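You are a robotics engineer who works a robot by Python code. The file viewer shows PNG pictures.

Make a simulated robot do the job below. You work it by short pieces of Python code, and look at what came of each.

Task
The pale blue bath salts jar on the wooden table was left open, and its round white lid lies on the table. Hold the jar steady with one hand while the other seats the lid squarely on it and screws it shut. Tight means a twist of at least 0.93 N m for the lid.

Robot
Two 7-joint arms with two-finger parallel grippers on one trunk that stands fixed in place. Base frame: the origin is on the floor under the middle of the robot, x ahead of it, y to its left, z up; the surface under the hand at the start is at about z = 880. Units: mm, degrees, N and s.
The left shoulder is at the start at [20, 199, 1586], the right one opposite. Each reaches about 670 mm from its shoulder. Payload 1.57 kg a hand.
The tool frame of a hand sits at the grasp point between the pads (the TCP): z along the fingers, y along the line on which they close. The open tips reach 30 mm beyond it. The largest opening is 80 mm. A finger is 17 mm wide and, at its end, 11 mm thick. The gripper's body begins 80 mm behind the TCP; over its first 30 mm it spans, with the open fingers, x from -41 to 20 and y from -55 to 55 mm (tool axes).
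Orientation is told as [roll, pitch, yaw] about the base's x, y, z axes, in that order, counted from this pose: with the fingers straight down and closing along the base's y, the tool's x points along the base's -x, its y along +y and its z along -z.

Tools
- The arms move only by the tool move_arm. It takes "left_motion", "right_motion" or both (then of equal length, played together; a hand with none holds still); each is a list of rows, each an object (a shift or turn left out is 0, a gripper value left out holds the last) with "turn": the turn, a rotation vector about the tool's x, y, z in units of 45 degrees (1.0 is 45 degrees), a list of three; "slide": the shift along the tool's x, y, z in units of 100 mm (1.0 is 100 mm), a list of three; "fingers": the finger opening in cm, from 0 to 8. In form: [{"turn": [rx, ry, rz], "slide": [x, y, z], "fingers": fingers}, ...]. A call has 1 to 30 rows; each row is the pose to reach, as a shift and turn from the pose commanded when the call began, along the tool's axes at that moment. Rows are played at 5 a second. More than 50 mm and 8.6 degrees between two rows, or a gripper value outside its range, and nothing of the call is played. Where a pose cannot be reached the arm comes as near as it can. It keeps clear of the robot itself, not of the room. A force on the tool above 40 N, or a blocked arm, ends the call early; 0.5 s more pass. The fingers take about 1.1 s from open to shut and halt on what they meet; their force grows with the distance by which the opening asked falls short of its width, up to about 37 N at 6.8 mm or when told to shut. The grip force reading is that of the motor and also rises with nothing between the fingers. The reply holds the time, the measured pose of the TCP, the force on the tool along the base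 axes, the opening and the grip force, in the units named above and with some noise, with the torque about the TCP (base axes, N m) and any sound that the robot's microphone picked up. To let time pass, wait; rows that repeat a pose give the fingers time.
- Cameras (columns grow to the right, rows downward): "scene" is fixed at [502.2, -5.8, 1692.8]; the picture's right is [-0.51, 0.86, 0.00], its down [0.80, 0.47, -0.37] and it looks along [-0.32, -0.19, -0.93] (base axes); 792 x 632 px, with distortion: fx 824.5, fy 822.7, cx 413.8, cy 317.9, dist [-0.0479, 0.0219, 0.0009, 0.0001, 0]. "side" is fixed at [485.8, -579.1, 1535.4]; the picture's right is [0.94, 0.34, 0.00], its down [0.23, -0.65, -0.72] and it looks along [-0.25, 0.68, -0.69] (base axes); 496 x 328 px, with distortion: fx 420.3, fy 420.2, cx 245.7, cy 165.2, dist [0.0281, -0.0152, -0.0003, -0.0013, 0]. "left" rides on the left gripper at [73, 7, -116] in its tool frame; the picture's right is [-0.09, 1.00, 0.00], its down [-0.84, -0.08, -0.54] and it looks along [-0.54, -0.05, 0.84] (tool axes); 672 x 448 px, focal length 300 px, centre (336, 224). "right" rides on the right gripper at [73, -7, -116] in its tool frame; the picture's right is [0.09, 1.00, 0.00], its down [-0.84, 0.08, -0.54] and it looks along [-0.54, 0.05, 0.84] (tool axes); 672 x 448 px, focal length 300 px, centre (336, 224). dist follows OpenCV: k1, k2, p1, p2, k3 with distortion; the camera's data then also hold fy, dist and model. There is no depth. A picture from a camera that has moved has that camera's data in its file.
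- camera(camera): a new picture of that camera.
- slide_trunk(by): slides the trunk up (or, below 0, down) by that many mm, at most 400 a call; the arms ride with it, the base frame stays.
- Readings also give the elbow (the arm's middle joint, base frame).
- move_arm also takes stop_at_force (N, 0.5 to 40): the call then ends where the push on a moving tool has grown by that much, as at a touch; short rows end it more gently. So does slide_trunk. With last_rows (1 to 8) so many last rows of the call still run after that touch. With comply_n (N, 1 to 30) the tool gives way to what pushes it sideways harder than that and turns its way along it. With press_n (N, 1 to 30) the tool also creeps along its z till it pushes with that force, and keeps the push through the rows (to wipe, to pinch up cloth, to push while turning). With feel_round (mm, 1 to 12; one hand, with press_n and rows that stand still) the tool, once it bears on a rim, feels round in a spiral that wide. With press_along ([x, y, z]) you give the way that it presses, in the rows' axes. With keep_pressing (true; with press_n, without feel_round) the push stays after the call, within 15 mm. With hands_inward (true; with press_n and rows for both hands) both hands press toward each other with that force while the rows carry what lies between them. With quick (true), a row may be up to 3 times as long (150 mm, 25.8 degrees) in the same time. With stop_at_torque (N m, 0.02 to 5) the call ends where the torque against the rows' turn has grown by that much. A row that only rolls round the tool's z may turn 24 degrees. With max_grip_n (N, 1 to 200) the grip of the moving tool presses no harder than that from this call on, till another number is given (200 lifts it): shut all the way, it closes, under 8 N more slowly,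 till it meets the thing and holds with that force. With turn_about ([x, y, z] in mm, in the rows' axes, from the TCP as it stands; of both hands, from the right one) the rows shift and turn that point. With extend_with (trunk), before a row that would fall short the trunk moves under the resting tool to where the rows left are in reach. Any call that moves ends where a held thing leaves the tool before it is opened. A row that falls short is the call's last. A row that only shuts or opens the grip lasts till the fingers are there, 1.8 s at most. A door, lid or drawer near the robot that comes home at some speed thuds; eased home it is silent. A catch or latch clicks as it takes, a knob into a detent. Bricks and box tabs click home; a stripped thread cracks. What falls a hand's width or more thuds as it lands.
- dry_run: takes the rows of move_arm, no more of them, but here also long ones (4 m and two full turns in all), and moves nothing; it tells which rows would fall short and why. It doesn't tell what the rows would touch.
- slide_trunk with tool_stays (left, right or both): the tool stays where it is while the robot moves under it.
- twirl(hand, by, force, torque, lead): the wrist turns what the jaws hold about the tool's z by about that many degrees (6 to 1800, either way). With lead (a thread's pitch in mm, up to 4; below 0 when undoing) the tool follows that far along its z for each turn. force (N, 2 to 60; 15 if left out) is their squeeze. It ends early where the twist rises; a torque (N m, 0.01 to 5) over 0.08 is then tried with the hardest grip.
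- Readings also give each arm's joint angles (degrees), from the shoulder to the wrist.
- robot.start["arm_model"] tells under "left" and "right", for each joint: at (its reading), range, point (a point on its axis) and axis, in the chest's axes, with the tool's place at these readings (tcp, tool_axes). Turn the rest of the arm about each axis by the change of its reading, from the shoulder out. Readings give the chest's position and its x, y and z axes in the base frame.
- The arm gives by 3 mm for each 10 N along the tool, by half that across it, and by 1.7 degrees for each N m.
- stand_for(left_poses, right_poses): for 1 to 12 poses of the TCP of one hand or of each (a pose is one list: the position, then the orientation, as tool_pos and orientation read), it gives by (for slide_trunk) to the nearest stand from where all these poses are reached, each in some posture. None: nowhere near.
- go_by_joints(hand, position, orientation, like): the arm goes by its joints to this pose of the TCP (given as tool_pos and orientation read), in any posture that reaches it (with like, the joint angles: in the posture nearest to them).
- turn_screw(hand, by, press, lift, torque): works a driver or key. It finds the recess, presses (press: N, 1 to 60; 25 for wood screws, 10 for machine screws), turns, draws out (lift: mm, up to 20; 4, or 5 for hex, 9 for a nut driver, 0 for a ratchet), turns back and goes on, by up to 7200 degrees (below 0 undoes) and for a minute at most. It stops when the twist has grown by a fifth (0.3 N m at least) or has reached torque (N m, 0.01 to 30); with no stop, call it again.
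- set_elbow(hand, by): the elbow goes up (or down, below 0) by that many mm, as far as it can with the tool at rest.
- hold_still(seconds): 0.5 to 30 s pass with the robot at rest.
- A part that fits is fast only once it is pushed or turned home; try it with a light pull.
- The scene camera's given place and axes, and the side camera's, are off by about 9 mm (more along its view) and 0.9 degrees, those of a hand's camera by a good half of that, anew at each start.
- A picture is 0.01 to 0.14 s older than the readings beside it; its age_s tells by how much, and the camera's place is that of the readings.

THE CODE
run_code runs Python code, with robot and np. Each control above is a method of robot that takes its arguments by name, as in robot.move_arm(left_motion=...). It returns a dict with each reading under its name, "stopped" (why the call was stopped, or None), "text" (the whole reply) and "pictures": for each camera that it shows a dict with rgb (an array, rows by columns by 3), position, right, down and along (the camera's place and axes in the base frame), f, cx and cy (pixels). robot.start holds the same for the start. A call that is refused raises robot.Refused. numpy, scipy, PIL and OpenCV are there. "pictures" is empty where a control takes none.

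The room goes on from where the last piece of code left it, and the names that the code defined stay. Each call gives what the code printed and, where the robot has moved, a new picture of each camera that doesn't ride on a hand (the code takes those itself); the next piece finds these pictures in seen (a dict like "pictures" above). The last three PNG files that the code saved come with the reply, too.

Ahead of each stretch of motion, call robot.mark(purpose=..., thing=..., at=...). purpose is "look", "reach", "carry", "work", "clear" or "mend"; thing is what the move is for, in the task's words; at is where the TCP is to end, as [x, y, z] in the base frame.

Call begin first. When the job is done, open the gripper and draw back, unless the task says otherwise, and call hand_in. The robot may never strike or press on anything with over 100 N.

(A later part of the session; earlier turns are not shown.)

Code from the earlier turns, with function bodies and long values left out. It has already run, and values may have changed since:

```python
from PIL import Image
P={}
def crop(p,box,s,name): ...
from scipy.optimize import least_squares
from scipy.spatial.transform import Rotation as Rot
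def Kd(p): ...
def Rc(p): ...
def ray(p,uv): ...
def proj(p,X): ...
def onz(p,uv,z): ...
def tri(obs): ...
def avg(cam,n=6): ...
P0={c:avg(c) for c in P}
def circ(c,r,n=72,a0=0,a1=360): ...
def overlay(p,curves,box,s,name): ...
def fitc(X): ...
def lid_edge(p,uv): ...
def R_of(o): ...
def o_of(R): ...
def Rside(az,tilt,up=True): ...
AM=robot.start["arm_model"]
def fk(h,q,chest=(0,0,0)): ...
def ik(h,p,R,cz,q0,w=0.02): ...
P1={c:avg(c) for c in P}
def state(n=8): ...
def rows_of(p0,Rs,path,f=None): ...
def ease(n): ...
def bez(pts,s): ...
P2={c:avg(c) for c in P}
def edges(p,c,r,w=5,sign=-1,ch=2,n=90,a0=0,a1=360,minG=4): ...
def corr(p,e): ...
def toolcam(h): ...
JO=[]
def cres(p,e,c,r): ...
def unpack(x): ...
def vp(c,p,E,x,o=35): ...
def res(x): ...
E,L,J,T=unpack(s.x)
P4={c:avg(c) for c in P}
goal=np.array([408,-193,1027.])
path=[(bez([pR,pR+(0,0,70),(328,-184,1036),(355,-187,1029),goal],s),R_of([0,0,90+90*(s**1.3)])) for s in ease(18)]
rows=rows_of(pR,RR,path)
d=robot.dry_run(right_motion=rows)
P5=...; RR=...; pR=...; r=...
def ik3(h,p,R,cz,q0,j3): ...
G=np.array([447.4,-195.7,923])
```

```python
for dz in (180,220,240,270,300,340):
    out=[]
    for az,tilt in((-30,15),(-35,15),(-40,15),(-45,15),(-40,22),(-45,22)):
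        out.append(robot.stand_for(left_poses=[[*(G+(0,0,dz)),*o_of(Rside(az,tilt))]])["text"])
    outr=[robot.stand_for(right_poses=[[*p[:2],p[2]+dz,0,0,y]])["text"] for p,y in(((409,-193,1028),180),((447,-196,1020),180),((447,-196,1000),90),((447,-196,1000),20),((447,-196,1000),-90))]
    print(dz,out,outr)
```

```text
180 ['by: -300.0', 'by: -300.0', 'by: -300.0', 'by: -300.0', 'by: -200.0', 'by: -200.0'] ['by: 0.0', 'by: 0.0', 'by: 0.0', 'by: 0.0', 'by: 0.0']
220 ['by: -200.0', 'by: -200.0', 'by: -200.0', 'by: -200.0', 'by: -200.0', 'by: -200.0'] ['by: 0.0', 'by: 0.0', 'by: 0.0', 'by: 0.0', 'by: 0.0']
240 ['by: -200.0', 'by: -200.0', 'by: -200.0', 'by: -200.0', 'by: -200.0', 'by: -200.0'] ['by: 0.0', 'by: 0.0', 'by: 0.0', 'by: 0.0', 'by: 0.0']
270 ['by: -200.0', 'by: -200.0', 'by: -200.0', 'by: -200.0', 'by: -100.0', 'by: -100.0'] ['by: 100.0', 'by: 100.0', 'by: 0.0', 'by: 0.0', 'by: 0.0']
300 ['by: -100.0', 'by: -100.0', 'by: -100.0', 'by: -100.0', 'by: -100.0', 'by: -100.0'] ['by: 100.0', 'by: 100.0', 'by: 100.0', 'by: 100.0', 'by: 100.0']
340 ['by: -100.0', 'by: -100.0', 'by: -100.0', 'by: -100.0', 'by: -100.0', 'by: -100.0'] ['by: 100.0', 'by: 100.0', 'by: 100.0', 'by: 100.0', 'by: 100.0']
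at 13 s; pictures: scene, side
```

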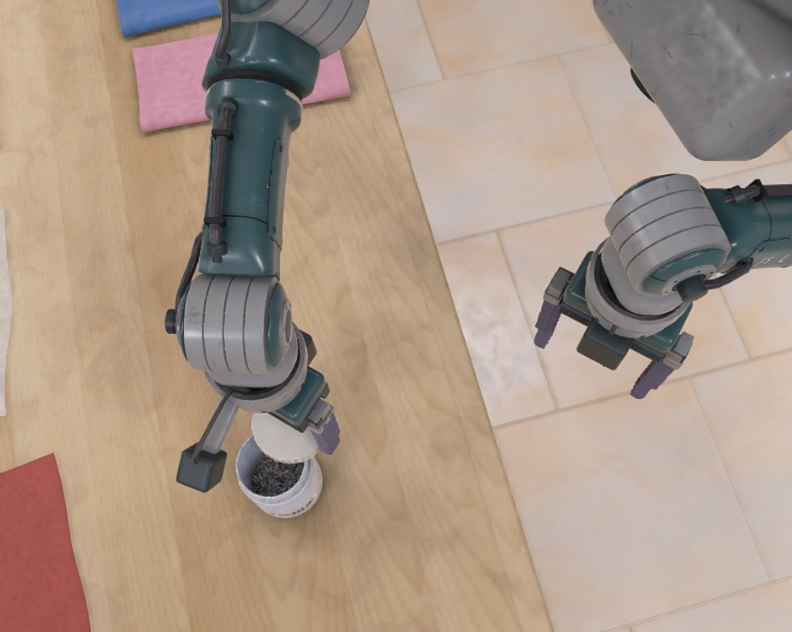

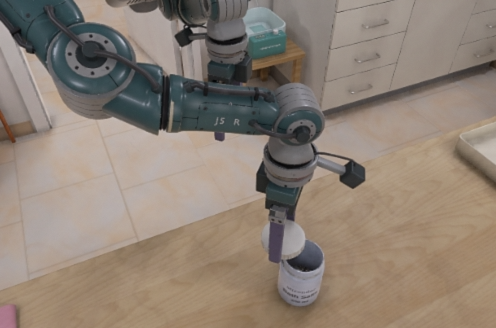

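```python
RL=Rside(-43,15); pre=G-170*RL[:,2]; pre[2]=948
q,e=ik3("left",pre,RL,1196,np.array([30,24,-80,113,-30,-42,-112.]),-80); print(q,e,pre)
q0=np.array(r["left_joint angles"])
# clearance of the left finger tips from the right hand's axis on the joint path
for s in np.linspace(0,1,9):
    p,R,pts=fk("left",q0+(q-q0)*s,np.array([0,0,1426])); tips=[p+R@np.array(v) for v in((0,51,30),(0,-51,30),(110,0,-145))]
    print(p.round(0),[round(float(np.hypot(t[0]-409,t[1]+193))) for t in tips])
tgt=pre+(0,0,230)
robot.mark(purpose="reach",thing="pale blue bath salts jar",at=G.tolist())
r=robot.go_by_joints(hand="left",position=tgt.tolist(),orientation=o_of(RL).tolist(),like=q.tolist()); print(r["text"])
P6={c:avg(c) for c in P}
Image.fromarray(P6["left"]["rgb"]).save("c.png")
```

```text
[  29.96   24.12  -80.    115.83  -27.76  -45.15 -115.16] 1.8476515348011116e-13 [327.31 -83.71 948.  ]
[ 242.    8. 1059.] [302, 225, 343]
[ 281.    6. 1065.] [267, 207, 355]
[ 315.    1. 1078.] [233, 196, 357]
[ 342.   -8. 1097.] [199, 188, 350]
[ 359.  -21. 1117.] [162, 183, 333]
[ 366.  -36. 1138.] [124, 177, 307]
[ 363.  -53. 1156.] [93, 167, 275]
[ 350.  -70. 1170.] [86, 150, 249]
[ 327.  -84. 1178.] [109, 129, 247]
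t: 16.8
left_tool_pos: [328.2, -84.6, 1178.5]
left_orientation: [-1.0, 74.8, 136.3]
left_ft_force: [-0.3, -0.6, 0.2]
left_ft_torque: [0.01, -0.03, -0.02]
left_width: 79.9
left_gripper_force: 0.0
left_joint angles: [30.4, 24.0, -80.5, 115.9, -27.8, -45.8, -115.0]
left_elbow: [139.5, 273.6, 1229.2]
right_tool_pos: [408.9, -192.7, 1028.2]
right_orientation: [0.0, 0.2, -180.0]
right_ft_force: [-0.2, 0.3, 0.3]
right_ft_torque: [-0.02, -0.01, -0.03]
right_width: 66.7
right_gripper_force: 37.2
right_joint angles: [52.4, 23.5, -63.3, 55.8, 56.4, -78.3, -152.5]
right_elbow: [205.7, -272.8, 1297.1]
trunk travel left (down, up): [-801.0, 439.0]
chest position: [0.1, -0.4, 1425.5]
chest axes: [[1.0, 0.0, 0.0], [0.0, 1.0, 0.0], [0.0, 0.0, 1.0]]
at 17 s; pictures: scene, side, c.png
```

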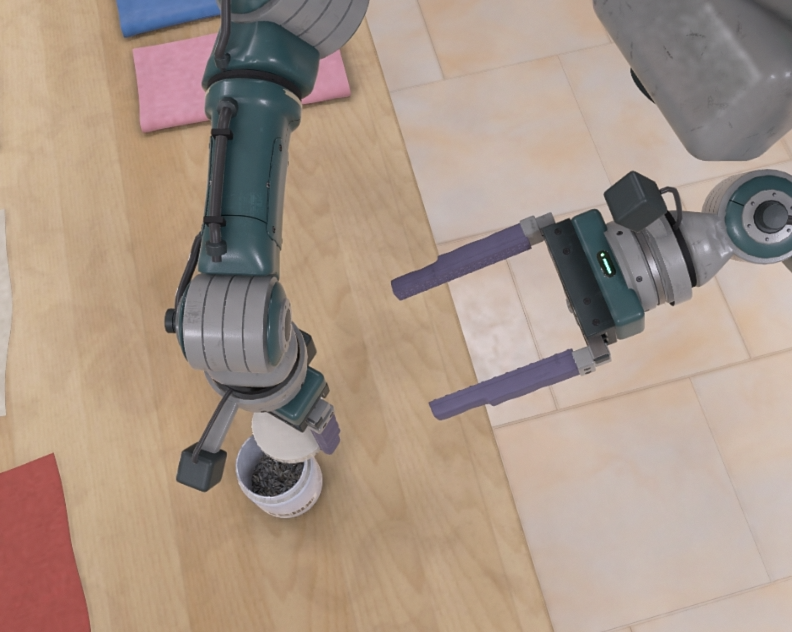

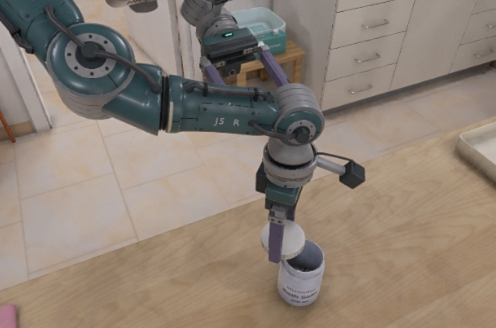

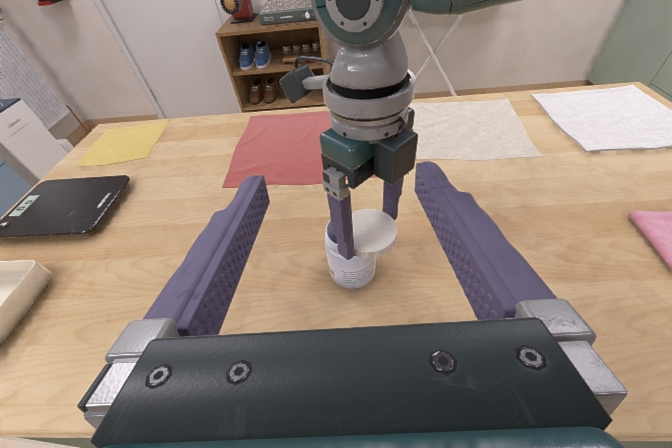

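```python
r=robot.slide_trunk(by=-230,tool_stays="right",stop_at_force=8); print(r["text"])
P7={c:avg(c) for c in P}
Image.fromarray(np.vstack([P7["left"]["rgb"],P7["right"]["rgb"]])).save("c.png")
crop(P7["left"],(240,30,440,220),5,"a.png")
```

```text
t: 31.7
left_tool_pos: [327.2, -83.2, 946.2]
left_orientation: [-0.6, 74.9, 136.7]
left_ft_force: [0.3, 0.0, 0.1]
left_ft_torque: [0.0, 0.01, -0.02]
left_width: 79.9
left_gripper_force: 0.0
left_joint angles: [29.9, 24.0, -80.3, 115.7, -28.1, -45.5, -114.9]
left_elbow: [139.4, 274.1, 1000.8]
right_tool_pos: [409.2, -192.8, 1028.0]
right_orientation: [0.0, 0.2, -180.0]
right_ft_force: [-0.2, 0.2, 0.5]
right_ft_torque: [-0.02, 0.01, 0.0]
right_width: 66.7
right_gripper_force: 36.8
right_joint angles: [75.1, 31.0, -54.3, 78.3, 70.2, -113.6, -141.1]
right_elbow: [232.8, -304.2, 1157.6]
trunk travel left (down, up): [-571.0, 669.0]
chest position: [-0.1, -1.5, 1197.3]
chest axes: [[1.0, 0.0, 0.0], [0.0, 1.0, 0.0], [0.0, 0.0, 1.0]]
at 32 s; pictures: scene, side, c.png, a.png
```

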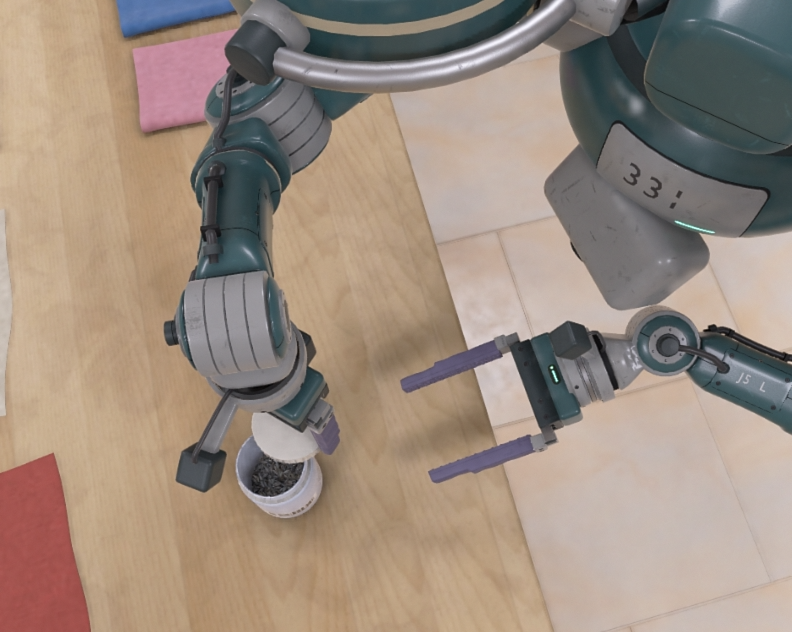

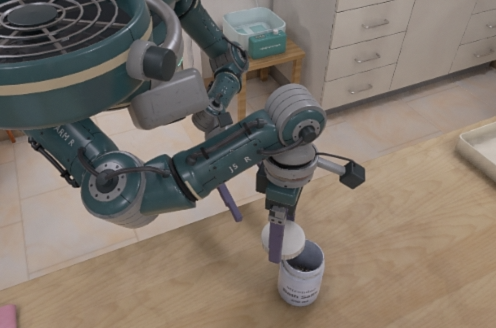

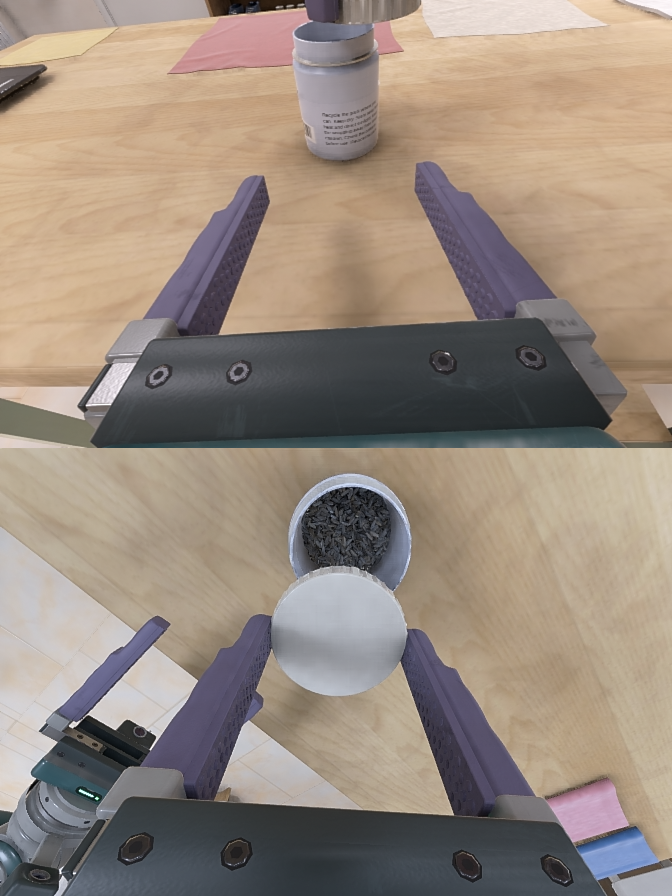

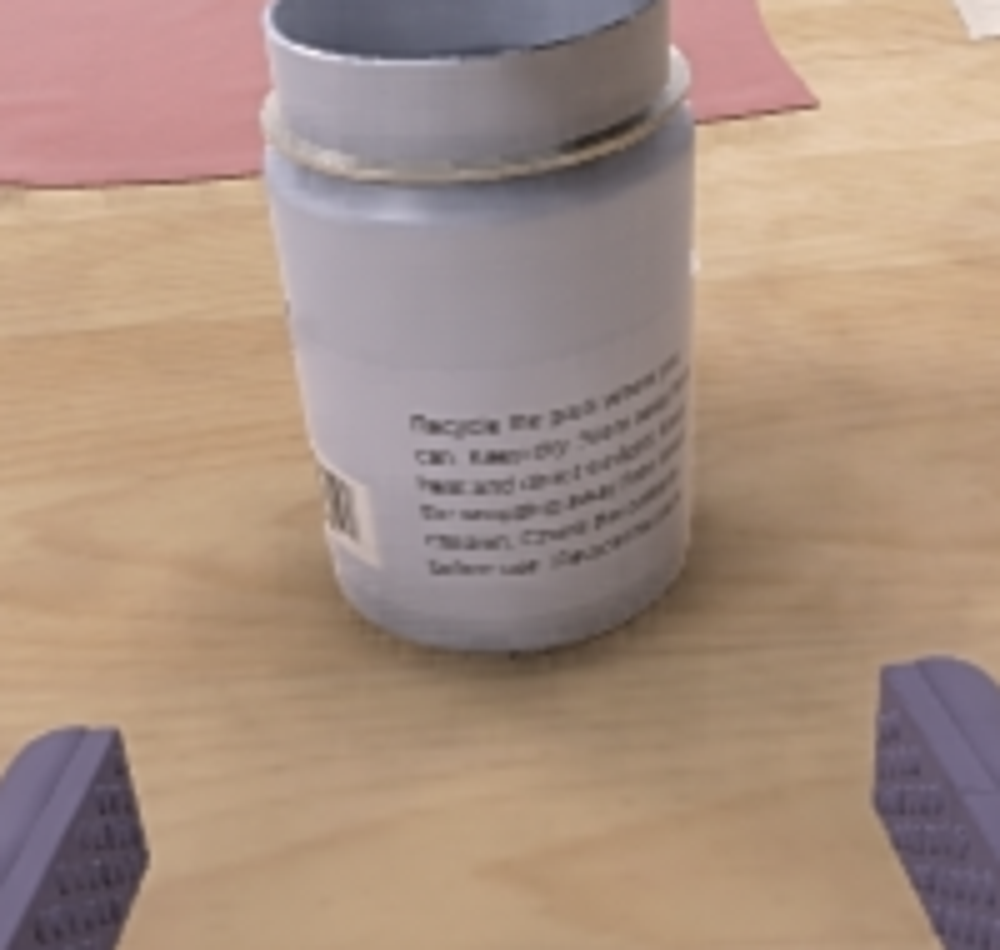

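```python
outer5=np.array([(540,140),(400,165),(280,235),(175,365),(115,520),(104,640),(135,770),(680,175),(800,262),(900,400),(950,560),(935,700),(880,840)])/7+(275,15)-.5
JO.append(("right",P5["right"],outer5))
pl=corr(P7["left"],E["left"])
print("rim by right cam",fitc(onz(corr(P5["right"],E["right"]),outer5,J[2])))
cv=[circ(J[:3],J[3]),circ((J[0],J[1],882),34),circ((J[0],J[1],955),34)]
overlay(pl,cv,(270,0,410,170),6,"a.png")
overlay(corr(P7["right"],E["right"]),[circ(J[:3],J[3])],(275,15,425,160),7,"b.png")
crop(P7["left"],(280,0,430,90),8,"c.png")
def toolpose(p,h):
    t=toolcam(h); R=Rc(corr(p,np.zeros(6))).T@Rc(corr(t,np.zeros(6))); return p["position"]-R@t["position"],R
print(toolpose(P7["left"],"left")[0],o_of(toolpose(P7["left"],"left")[1]),toolpose(P7["right"],"right")[0],o_of(toolpose(P7["right"],"right")[1]))
pL=np.array(r["left_tool_pos"]); RLc=R_of(r["left_orientation"])
def slerp(A,B,s): return A@Rot.from_rotvec(Rot.from_matrix(A.T@B).as_rotvec()*s).as_matrix()
path=[(pL+(G-pL)*s,slerp(RLc,RL,min(1,2*s))) for s in ease(14)]
print(robot.dry_run(left_motion=rows_of(pL,RLc,path,8))["text"])
```

```text
rim by right cam (array([ 446.89, -196.86,   31.  ]), np.float64(0.3429557510957251))
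[327.34 -82.8  948.12] [ -0.45  74.91 136.72] [ 409.01 -194.72 1027.07] [  -0.03    0.1  -179.94]
every row is in reach
at 32 s; pictures: scene, side, a.png, b.png, c.png
```

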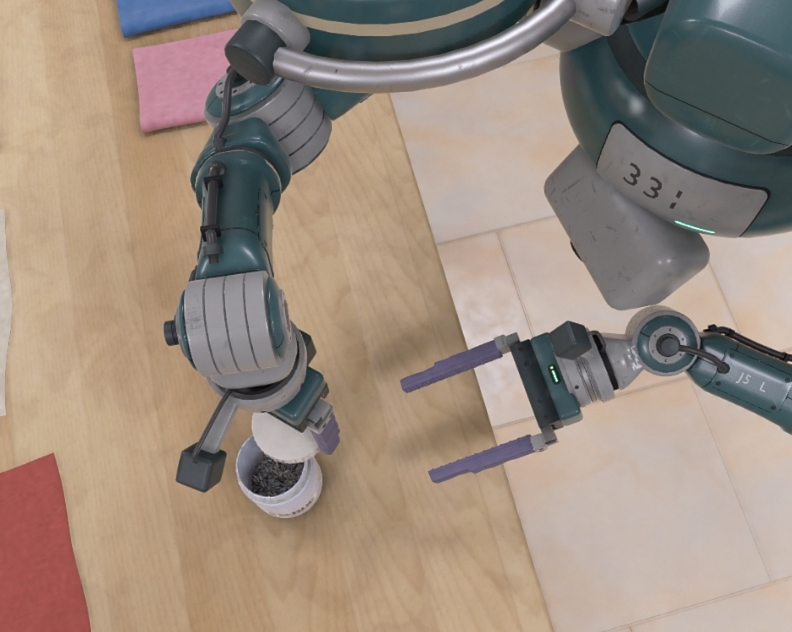

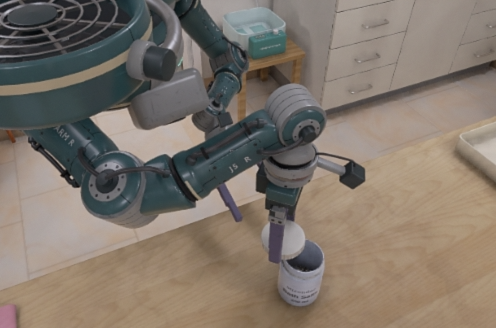

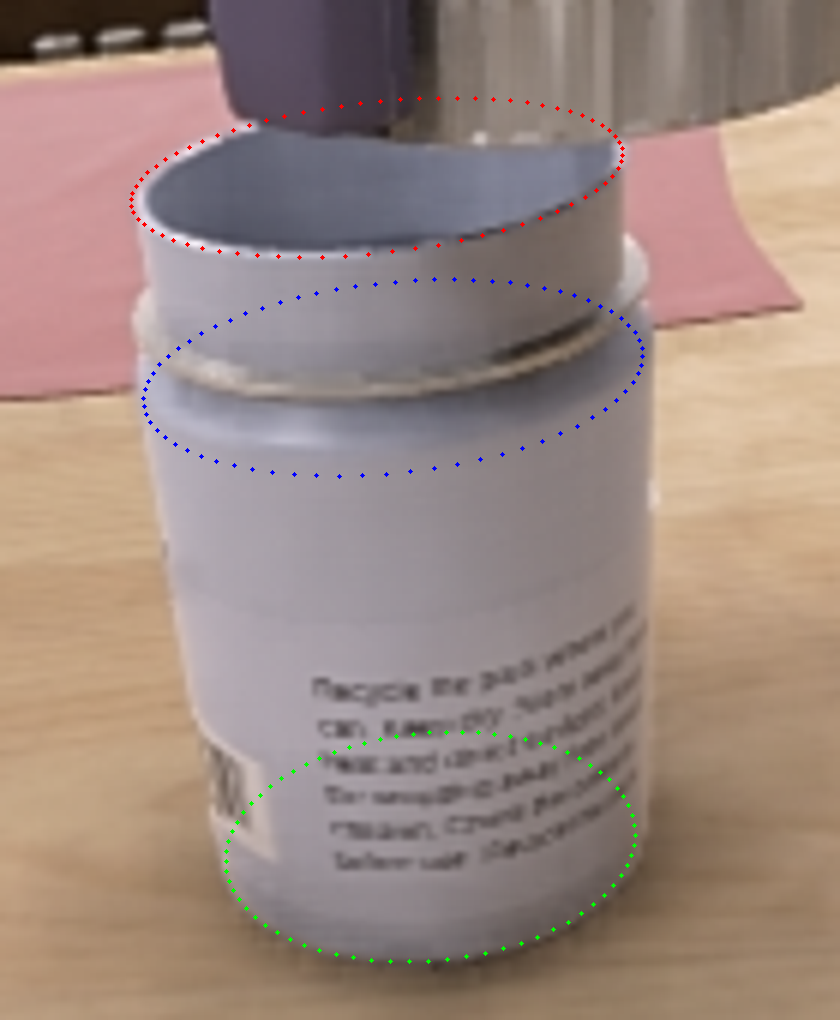

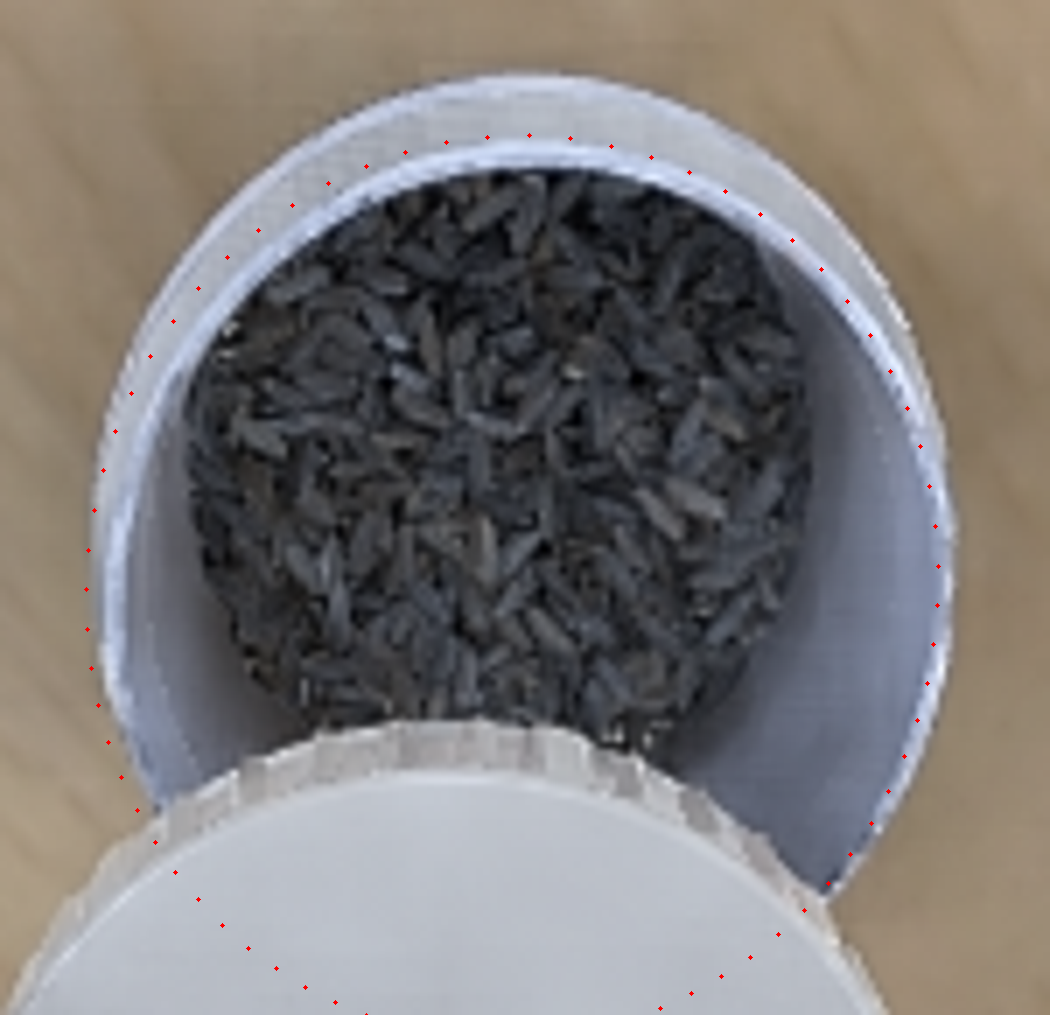

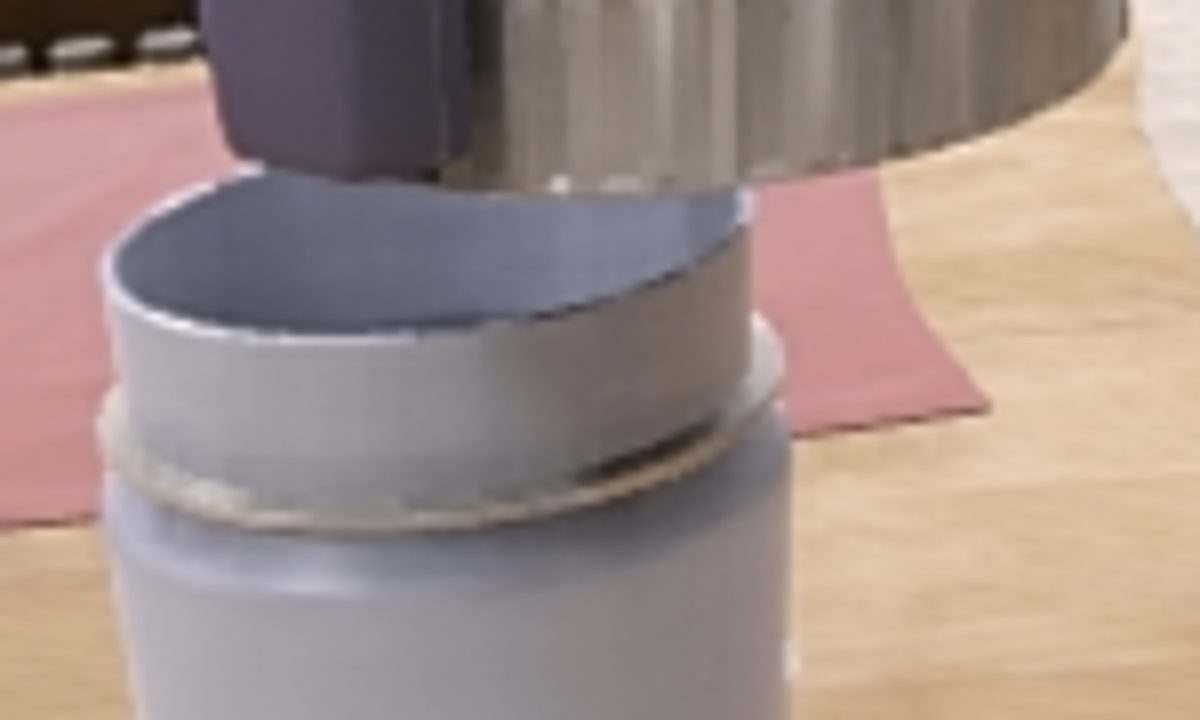

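```python
for n,PP in zip("0124567",(P0,P1,P2,P4,P5,P6,P7)): print(n,toolpose(PP["right"],"right")[0],toolpose(PP["left"],"left")[0])
G=np.array([447.0,-196.7,923])
pL,RLc=toolpose(P7["left"],"left")
path=[(pL+(G-pL)*s,slerp(RLc,RL,min(1,2*s))) for s in ease(13)]
robot.mark(purpose="reach",thing="pale blue bath salts jar",at=G.tolist())
r=robot.move_arm(left_motion=rows_of(pL,RLc,path,8)); print(r["text"])
P8={c:avg(c) for c in P}
print(toolpose(P8["left"],"left")[0],toolpose(P8["left"],"left")[1])
Image.fromarray(np.vstack([P8["left"]["rgb"],P8["right"]["rgb"]])).save("c.png")
```

```text
0 [ 250.82 -242.55 1144.02] [ 240.88    7.7  1219.46]
1 [ 251.27 -242.02  983.53] [ 241.03    7.57 1059.61]
2 [ 320.4  -180.61  944.39] [ 240.81    7.59 1059.2 ]
4 [ 326.42 -183.13  912.36] [ 240.8     7.58 1059.19]
5 [ 408.96 -194.69 1027.44] [ 240.8     7.47 1059.09]
6 [ 408.81 -194.61 1027.27] [ 327.37  -83.51 1178.81]
7 [ 409.01 -194.72 1027.07] [327.34 -82.8  948.12]
t: 34.7
left_tool_pos: [446.0, -198.5, 922.1]
left_orientation: [-0.6, 74.9, 136.1]
left_ft_force: [-0.6, 0.4, -0.7]
left_ft_torque: [-0.01, 0.02, -0.03]
left_width: 79.9
left_gripper_force: 0.1
left_joint angles: [42.6, -14.0, -71.3, 49.0, -35.4, -17.0, -104.7]
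left_elbow: [181.5, 116.7, 1037.8]
right_tool_pos: [409.2, -192.9, 1028.0]
right_orientation: [0.0, 0.2, -180.0]
right_ft_force: [-0.3, 0.4, -0.4]
right_ft_torque: [0.0, 0.0, 0.02]
right_width: 66.7
right_gripper_force: 36.6
right_joint angles: [75.1, 31.0, -54.3, 78.3, 70.2, -113.6, -141.1]
right_elbow: [232.8, -304.2, 1157.6]
left joints allow a turn about the tool's z of: [140.0, -30.0]
trunk travel left (down, up): [-571.0, 669.0]
chest position: [-0.1, -1.5, 1197.3]
chest axes: [[1.0, 0.0, 0.0], [0.0, 1.0, -0.0001], [0.0, 0.0001, 1.0]]
[ 445.45 -198.64  922.45] [[ 0.19 -0.69  0.7 ]
 [-0.18 -0.73 -0.66]
 [ 0.97 -0.   -0.26]]
at 35 s; pictures: scene, side, c.png
```

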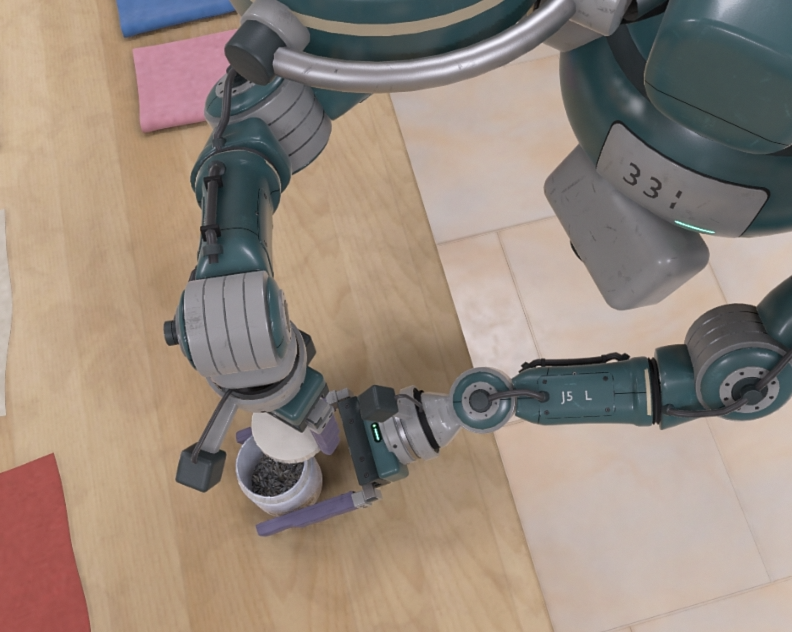

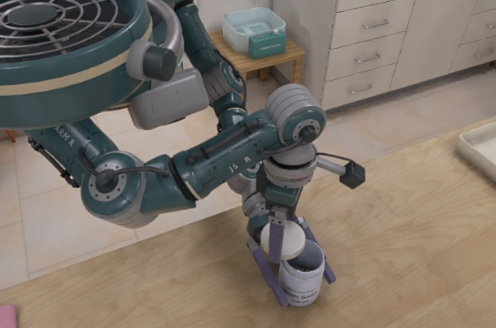

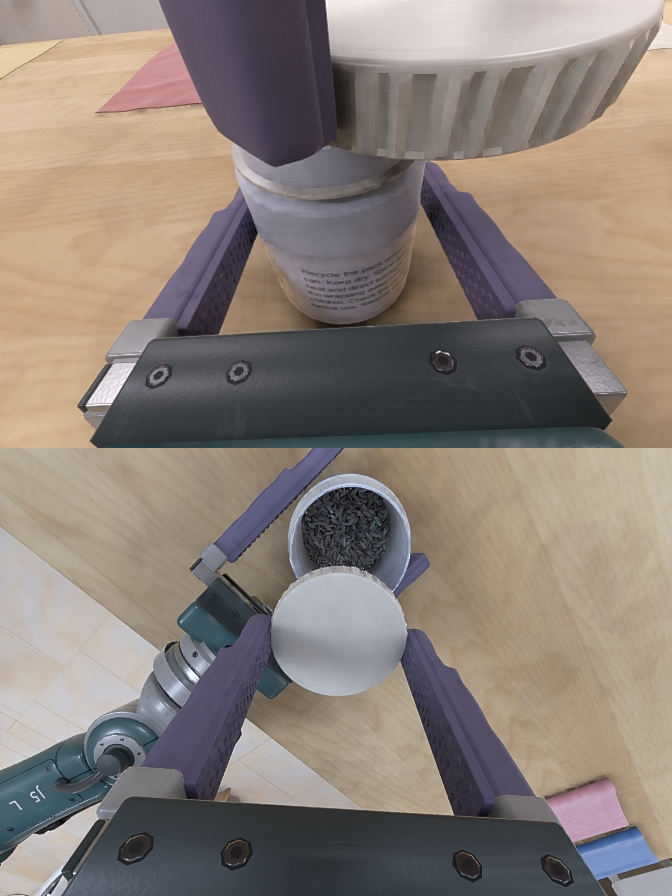

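```python
pl=corr(P8["left"],E["left"])
overlay(pl,[circ((447,-196.7,z),35.2) for z in (886,925,955)],(200,120,460,340),4,"a.png")
pL,RLc=toolpose(P8["left"],"left"); print(RLc.T@(G-pL),RLc[2,1])
```

```text
[ 0.47 -2.48 -0.34] -0.0022290893981484873
at 35 s; pictures: a.png
```

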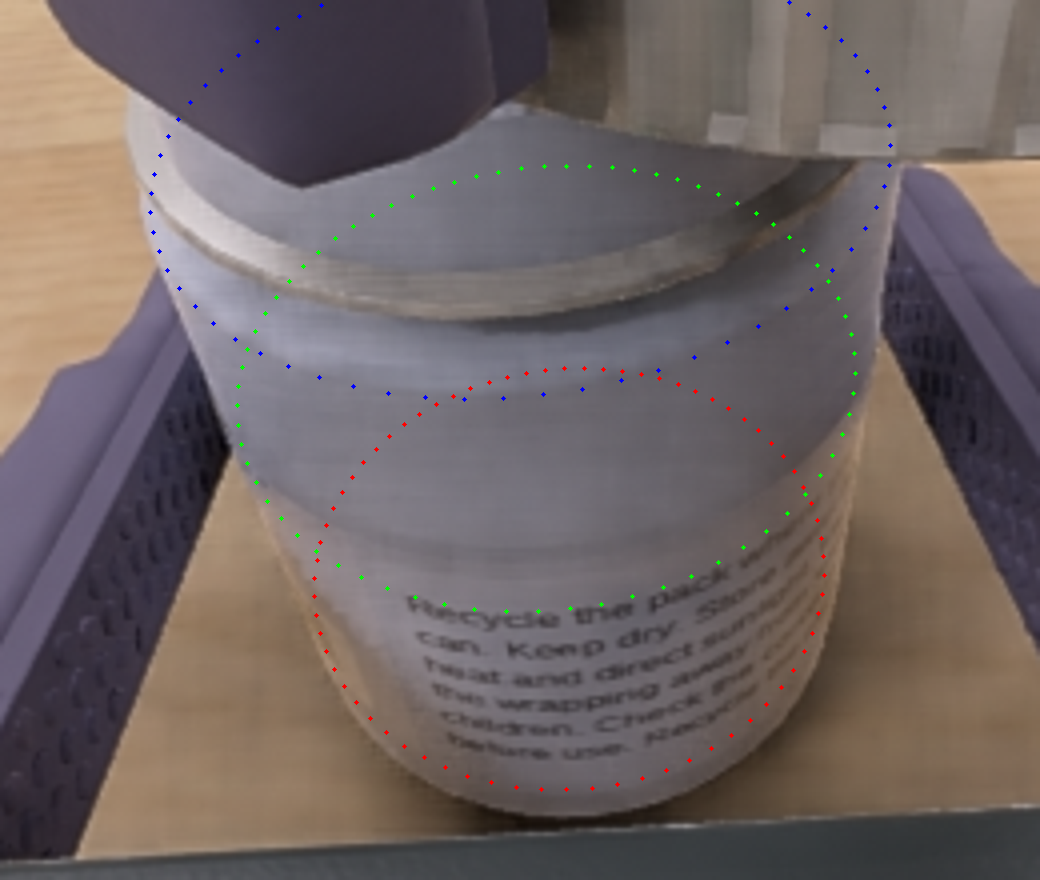

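```python
robot.mark(purpose="reach",thing="pale blue bath salts jar",at=G.tolist())
r=robot.move_arm(left_motion=[{"slide":[0,-.018,0],"fingers":7.6},{"slide":[0,-.018,0],"fingers":7.2},{"slide":[0,-.018,0],"fingers":0}]); print(r["text"])
P9={c:avg(c) for c in P}
print(toolpose(P9["left"],"left")[0],toolpose(P9["right"],"right")[0])
overlay(corr(P9["right"],E["right"]),[circ((446.9,-196.9,978.5),31)],(275,15,425,160),7,"b.png")
Image.fromarray(np.vstack([P9["left"]["rgb"],P9["right"]["rgb"]])).save("c.png")
for PP in (P7,P9):
    p=corr(PP["right"],E["right"]); e=edges(p,(446.9,-196.9,978.5),29.6,2.5,sign=1,ch=2,a0=-110,a1=110); print("inner rim",fitc(onz(p,e,978.5)),len(e))
def lid_in_tool(pic,z=20.0):
    t=corr(toolcam("right"),E["right"]); t["rgbf"]=pic["rgbf"]; t["rgb"]=pic["rgb"]
    e=edges(t,(1,0,z),33.8,3,a0=100,a1=260,n=40)
    man=np.array([(590,75),(480,92),(380,145),(310,225),(700,92),(800,150),(880,235)])/5+(220,110)-.5
    return t,e,man
t,e,man=lid_in_tool(P4["right"]); 
for z in (19,20,21): print(z,fitc(onz(t,np.vstack([e[::4],man]),z)))
t9,e9,_=lid_in_tool(P9["right"]); print(fitc(onz(t9,np.vstack([e9[::4],man]),20)))
q,_=fitc(onz(t,np.vstack([e[::4],man]),20))
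overlay(t9,[circ((q[0],q[1],20),q[2]),circ((q[0],q[1],32.5),34.3)],(250,105,430,260),6,"a.png")
```

```text
t: 36.2
left_tool_pos: [447.8, -197.5, 923.0]
left_orientation: [-0.5, 75.2, 136.2]
left_ft_force: [0.4, 0.6, 0.0]
left_mean force: [-0.2, 0.18, 0.57]
left_ft_torque: [0.06, -0.05, 0.01]
left_width: 70.0
left_gripper_force: 37.5
left_joint angles: [42.4, -13.7, -70.9, 49.2, -36.1, -16.6, -104.4]
left_elbow: [180.6, 116.3, 1038.7]
right_tool_pos: [409.2, -192.9, 1028.0]
right_orientation: [0.0, 0.2, -180.0]
right_ft_force: [0.0, 0.9, -0.5]
right_mean force: [-0.09, -0.02, 0.02]
right_ft_torque: [0.02, 0.01, 0.0]
right_width: 66.7
right_gripper_force: 37.0
right_joint angles: [75.1, 31.0, -54.3, 78.3, 70.2, -113.6, -141.1]
right_elbow: [232.8, -304.2, 1157.6]
left joints allow a turn about the tool's z of: [140.0, -30.0]
trunk travel left (down, up): [-571.0, 669.0]
chest position: [-0.1, -1.5, 1197.3]
chest axes: [[1.0, 0.0, 0.0], [0.0, 1.0, 0.0], [0.0, 0.0, 1.0]]
[ 447.76 -196.89  923.  ] [ 409.1  -194.82 1026.98]
inner rim (array([ 447.08, -197.04,   29.76]), np.float64(0.2378421862562241)) 89
inner rim (array([ 447.2 , -196.83,   29.81]), np.float64(0.2513958638389159)) 90
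19 (array([ 2.31, -0.13, 33.43]), np.float64(0.2922990626555017))
20 (array([ 1.8 , -0.07, 33.68]), np.float64(0.2945243622714772))
21 (array([ 1.29, -0.01, 33.93]), np.float64(0.2967499613175395))
(array([ 1.79, -0.35, 33.67]), np.float64(0.2788670176977384))
at 36 s; pictures: scene, side, b.png, c.png, a.png
```

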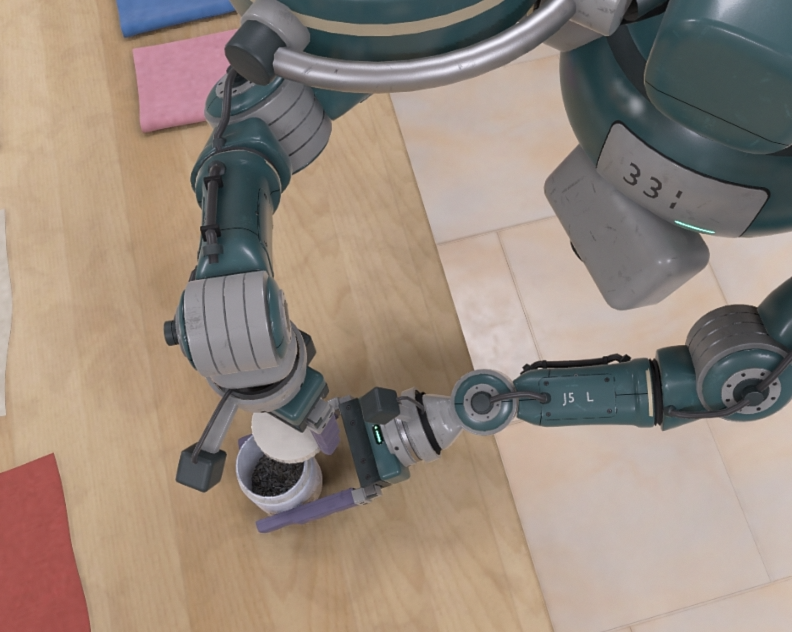

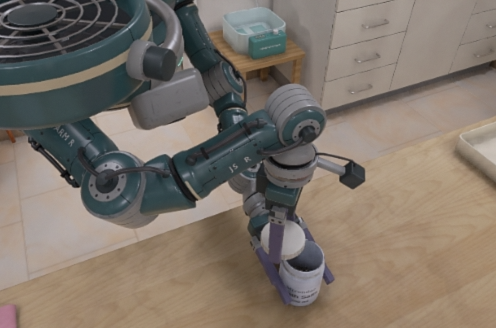

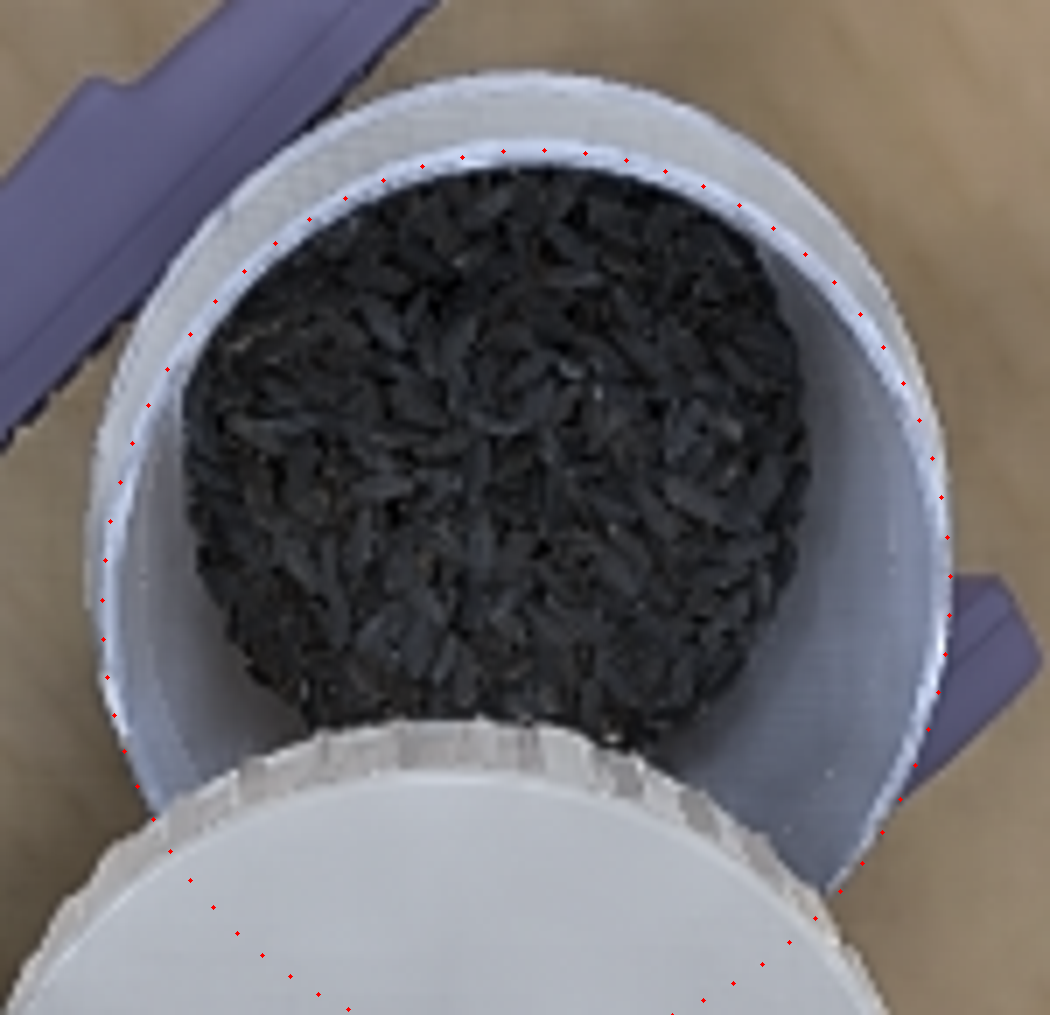

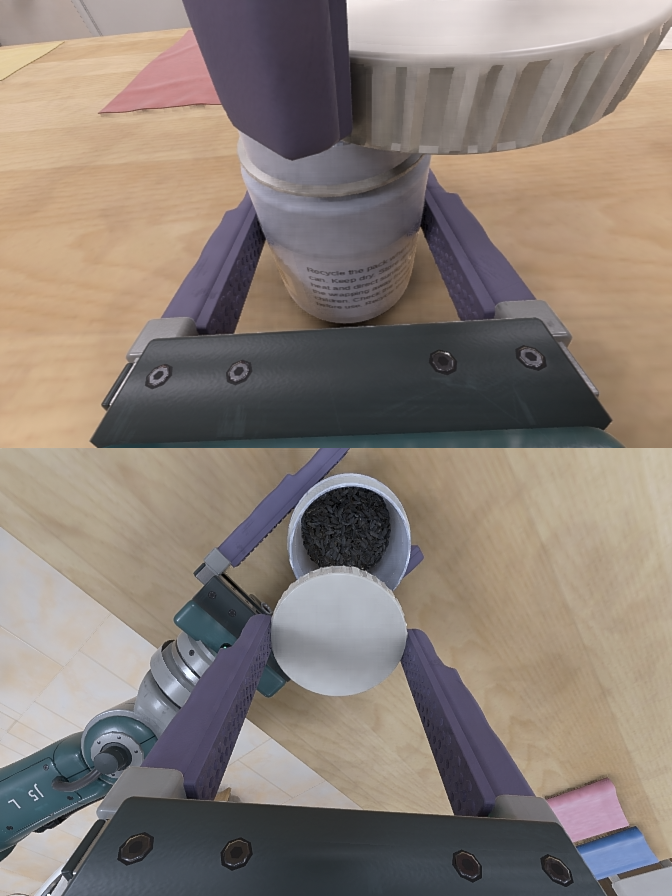

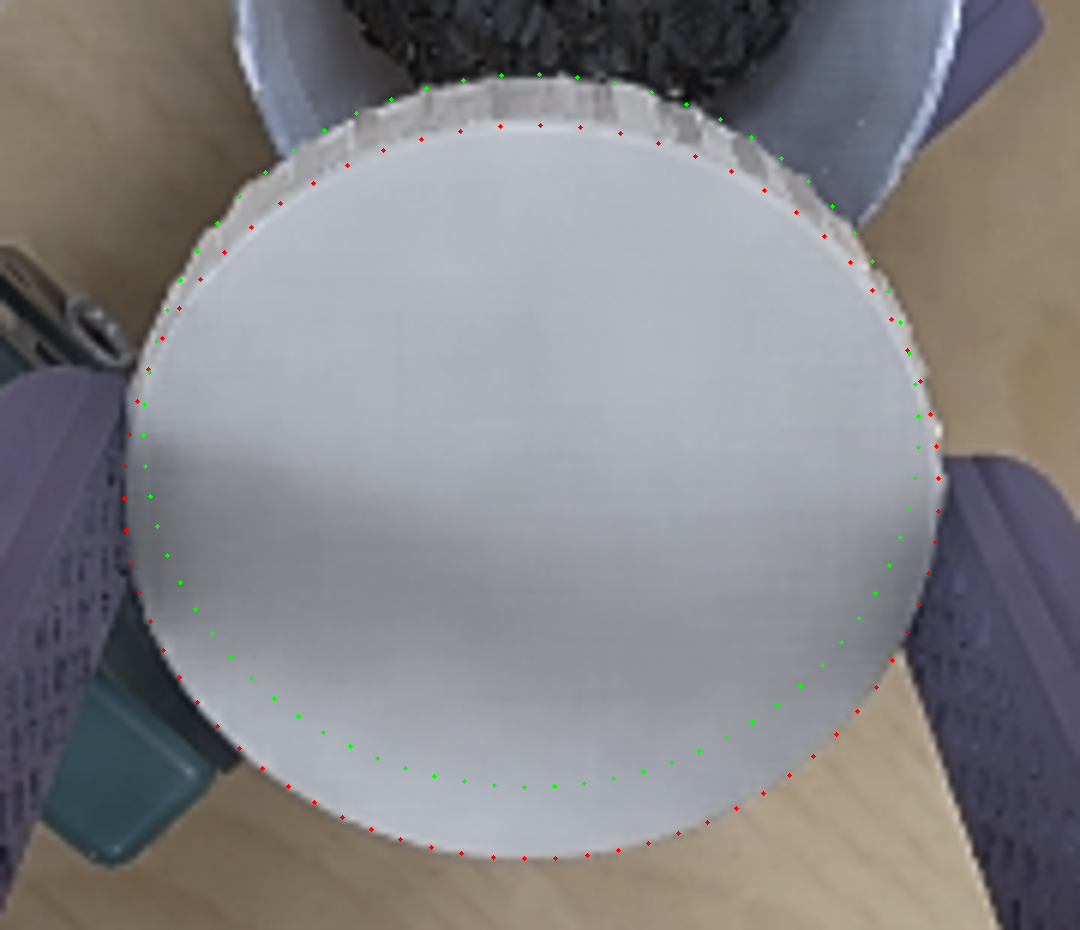

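```python
Jc=np.array([447.15,-196.8]); off=np.array([1.6,-0.1,0])
pR,RR=toolpose(P9["right"],"right"); Rg=R_of([0,0,190]); goal=np.r_[Jc,1014.5]-Rg@off
path=[(bez([pR,(goal[0],goal[1],pR[2]),goal],s),slerp(RR,Rg,s)) for s in ease(8)]
rows=rows_of(pR,RR,path); d=robot.dry_run(right_motion=rows); print(d["text"])
if "every row" in d["text"]:
    robot.mark(purpose="carry",thing="round white lid",at=goal.tolist())
    r=robot.move_arm(right_motion=rows); print(r["text"])
    P10={c:avg(c) for c in P}
    pR,RR=toolpose(P10["right"],"right"); print(pR,o_of(RR),"lid centre",pR+RR@off)
    crop(P10["left"],(170,0,500,260),4,"a.png")
    overlay(corr(P10["right"],E["right"]),[circ((*Jc,958),35.2),circ((*Jc,886),35.2)],(240,50,440,260),5,"b.png")
```

```text
every row is in reach
t: 38.1
left_tool_pos: [447.6, -197.5, 923.0]
left_orientation: [-0.5, 75.2, 136.2]
left_ft_force: [0.8, 1.1, -0.5]
left_ft_torque: [0.04, -0.01, -0.02]
left_width: 70.0
left_gripper_force: 37.1
left_joint angles: [42.7, -13.3, -71.5, 50.0, -34.9, -17.2, -104.8]
left_elbow: [178.7, 120.3, 1033.5]
right_tool_pos: [445.1, -194.0, 1014.3]
right_orientation: [0.0, 0.0, -170.3]
right_ft_force: [0.5, 0.4, 0.6]
right_ft_torque: [-0.01, 0.0, -0.01]
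right_width: 66.7
right_gripper_force: 36.9
right_joint angles: [83.1, 25.8, -66.9, 59.0, 74.0, -103.7, -159.8]
right_elbow: [246.7, -283.3, 1179.7]
right joints allow a turn about the tool's z of: [330.0, -10.0]
trunk travel left (down, up): [-571.0, 669.0]
chest position: [0.2, -0.5, 1194.7]
chest axes: [[1.0, 0.0, -0.0001], [0.0, 1.0, 0.0], [0.0001, 0.0, 1.0]]
[ 447.29 -195.26 1013.84] [  -0.04   -0.03 -170.31] lid centre [ 448.85 -194.89 1013.83]
at 38 s; pictures: scene, side, a.png, b.png
```

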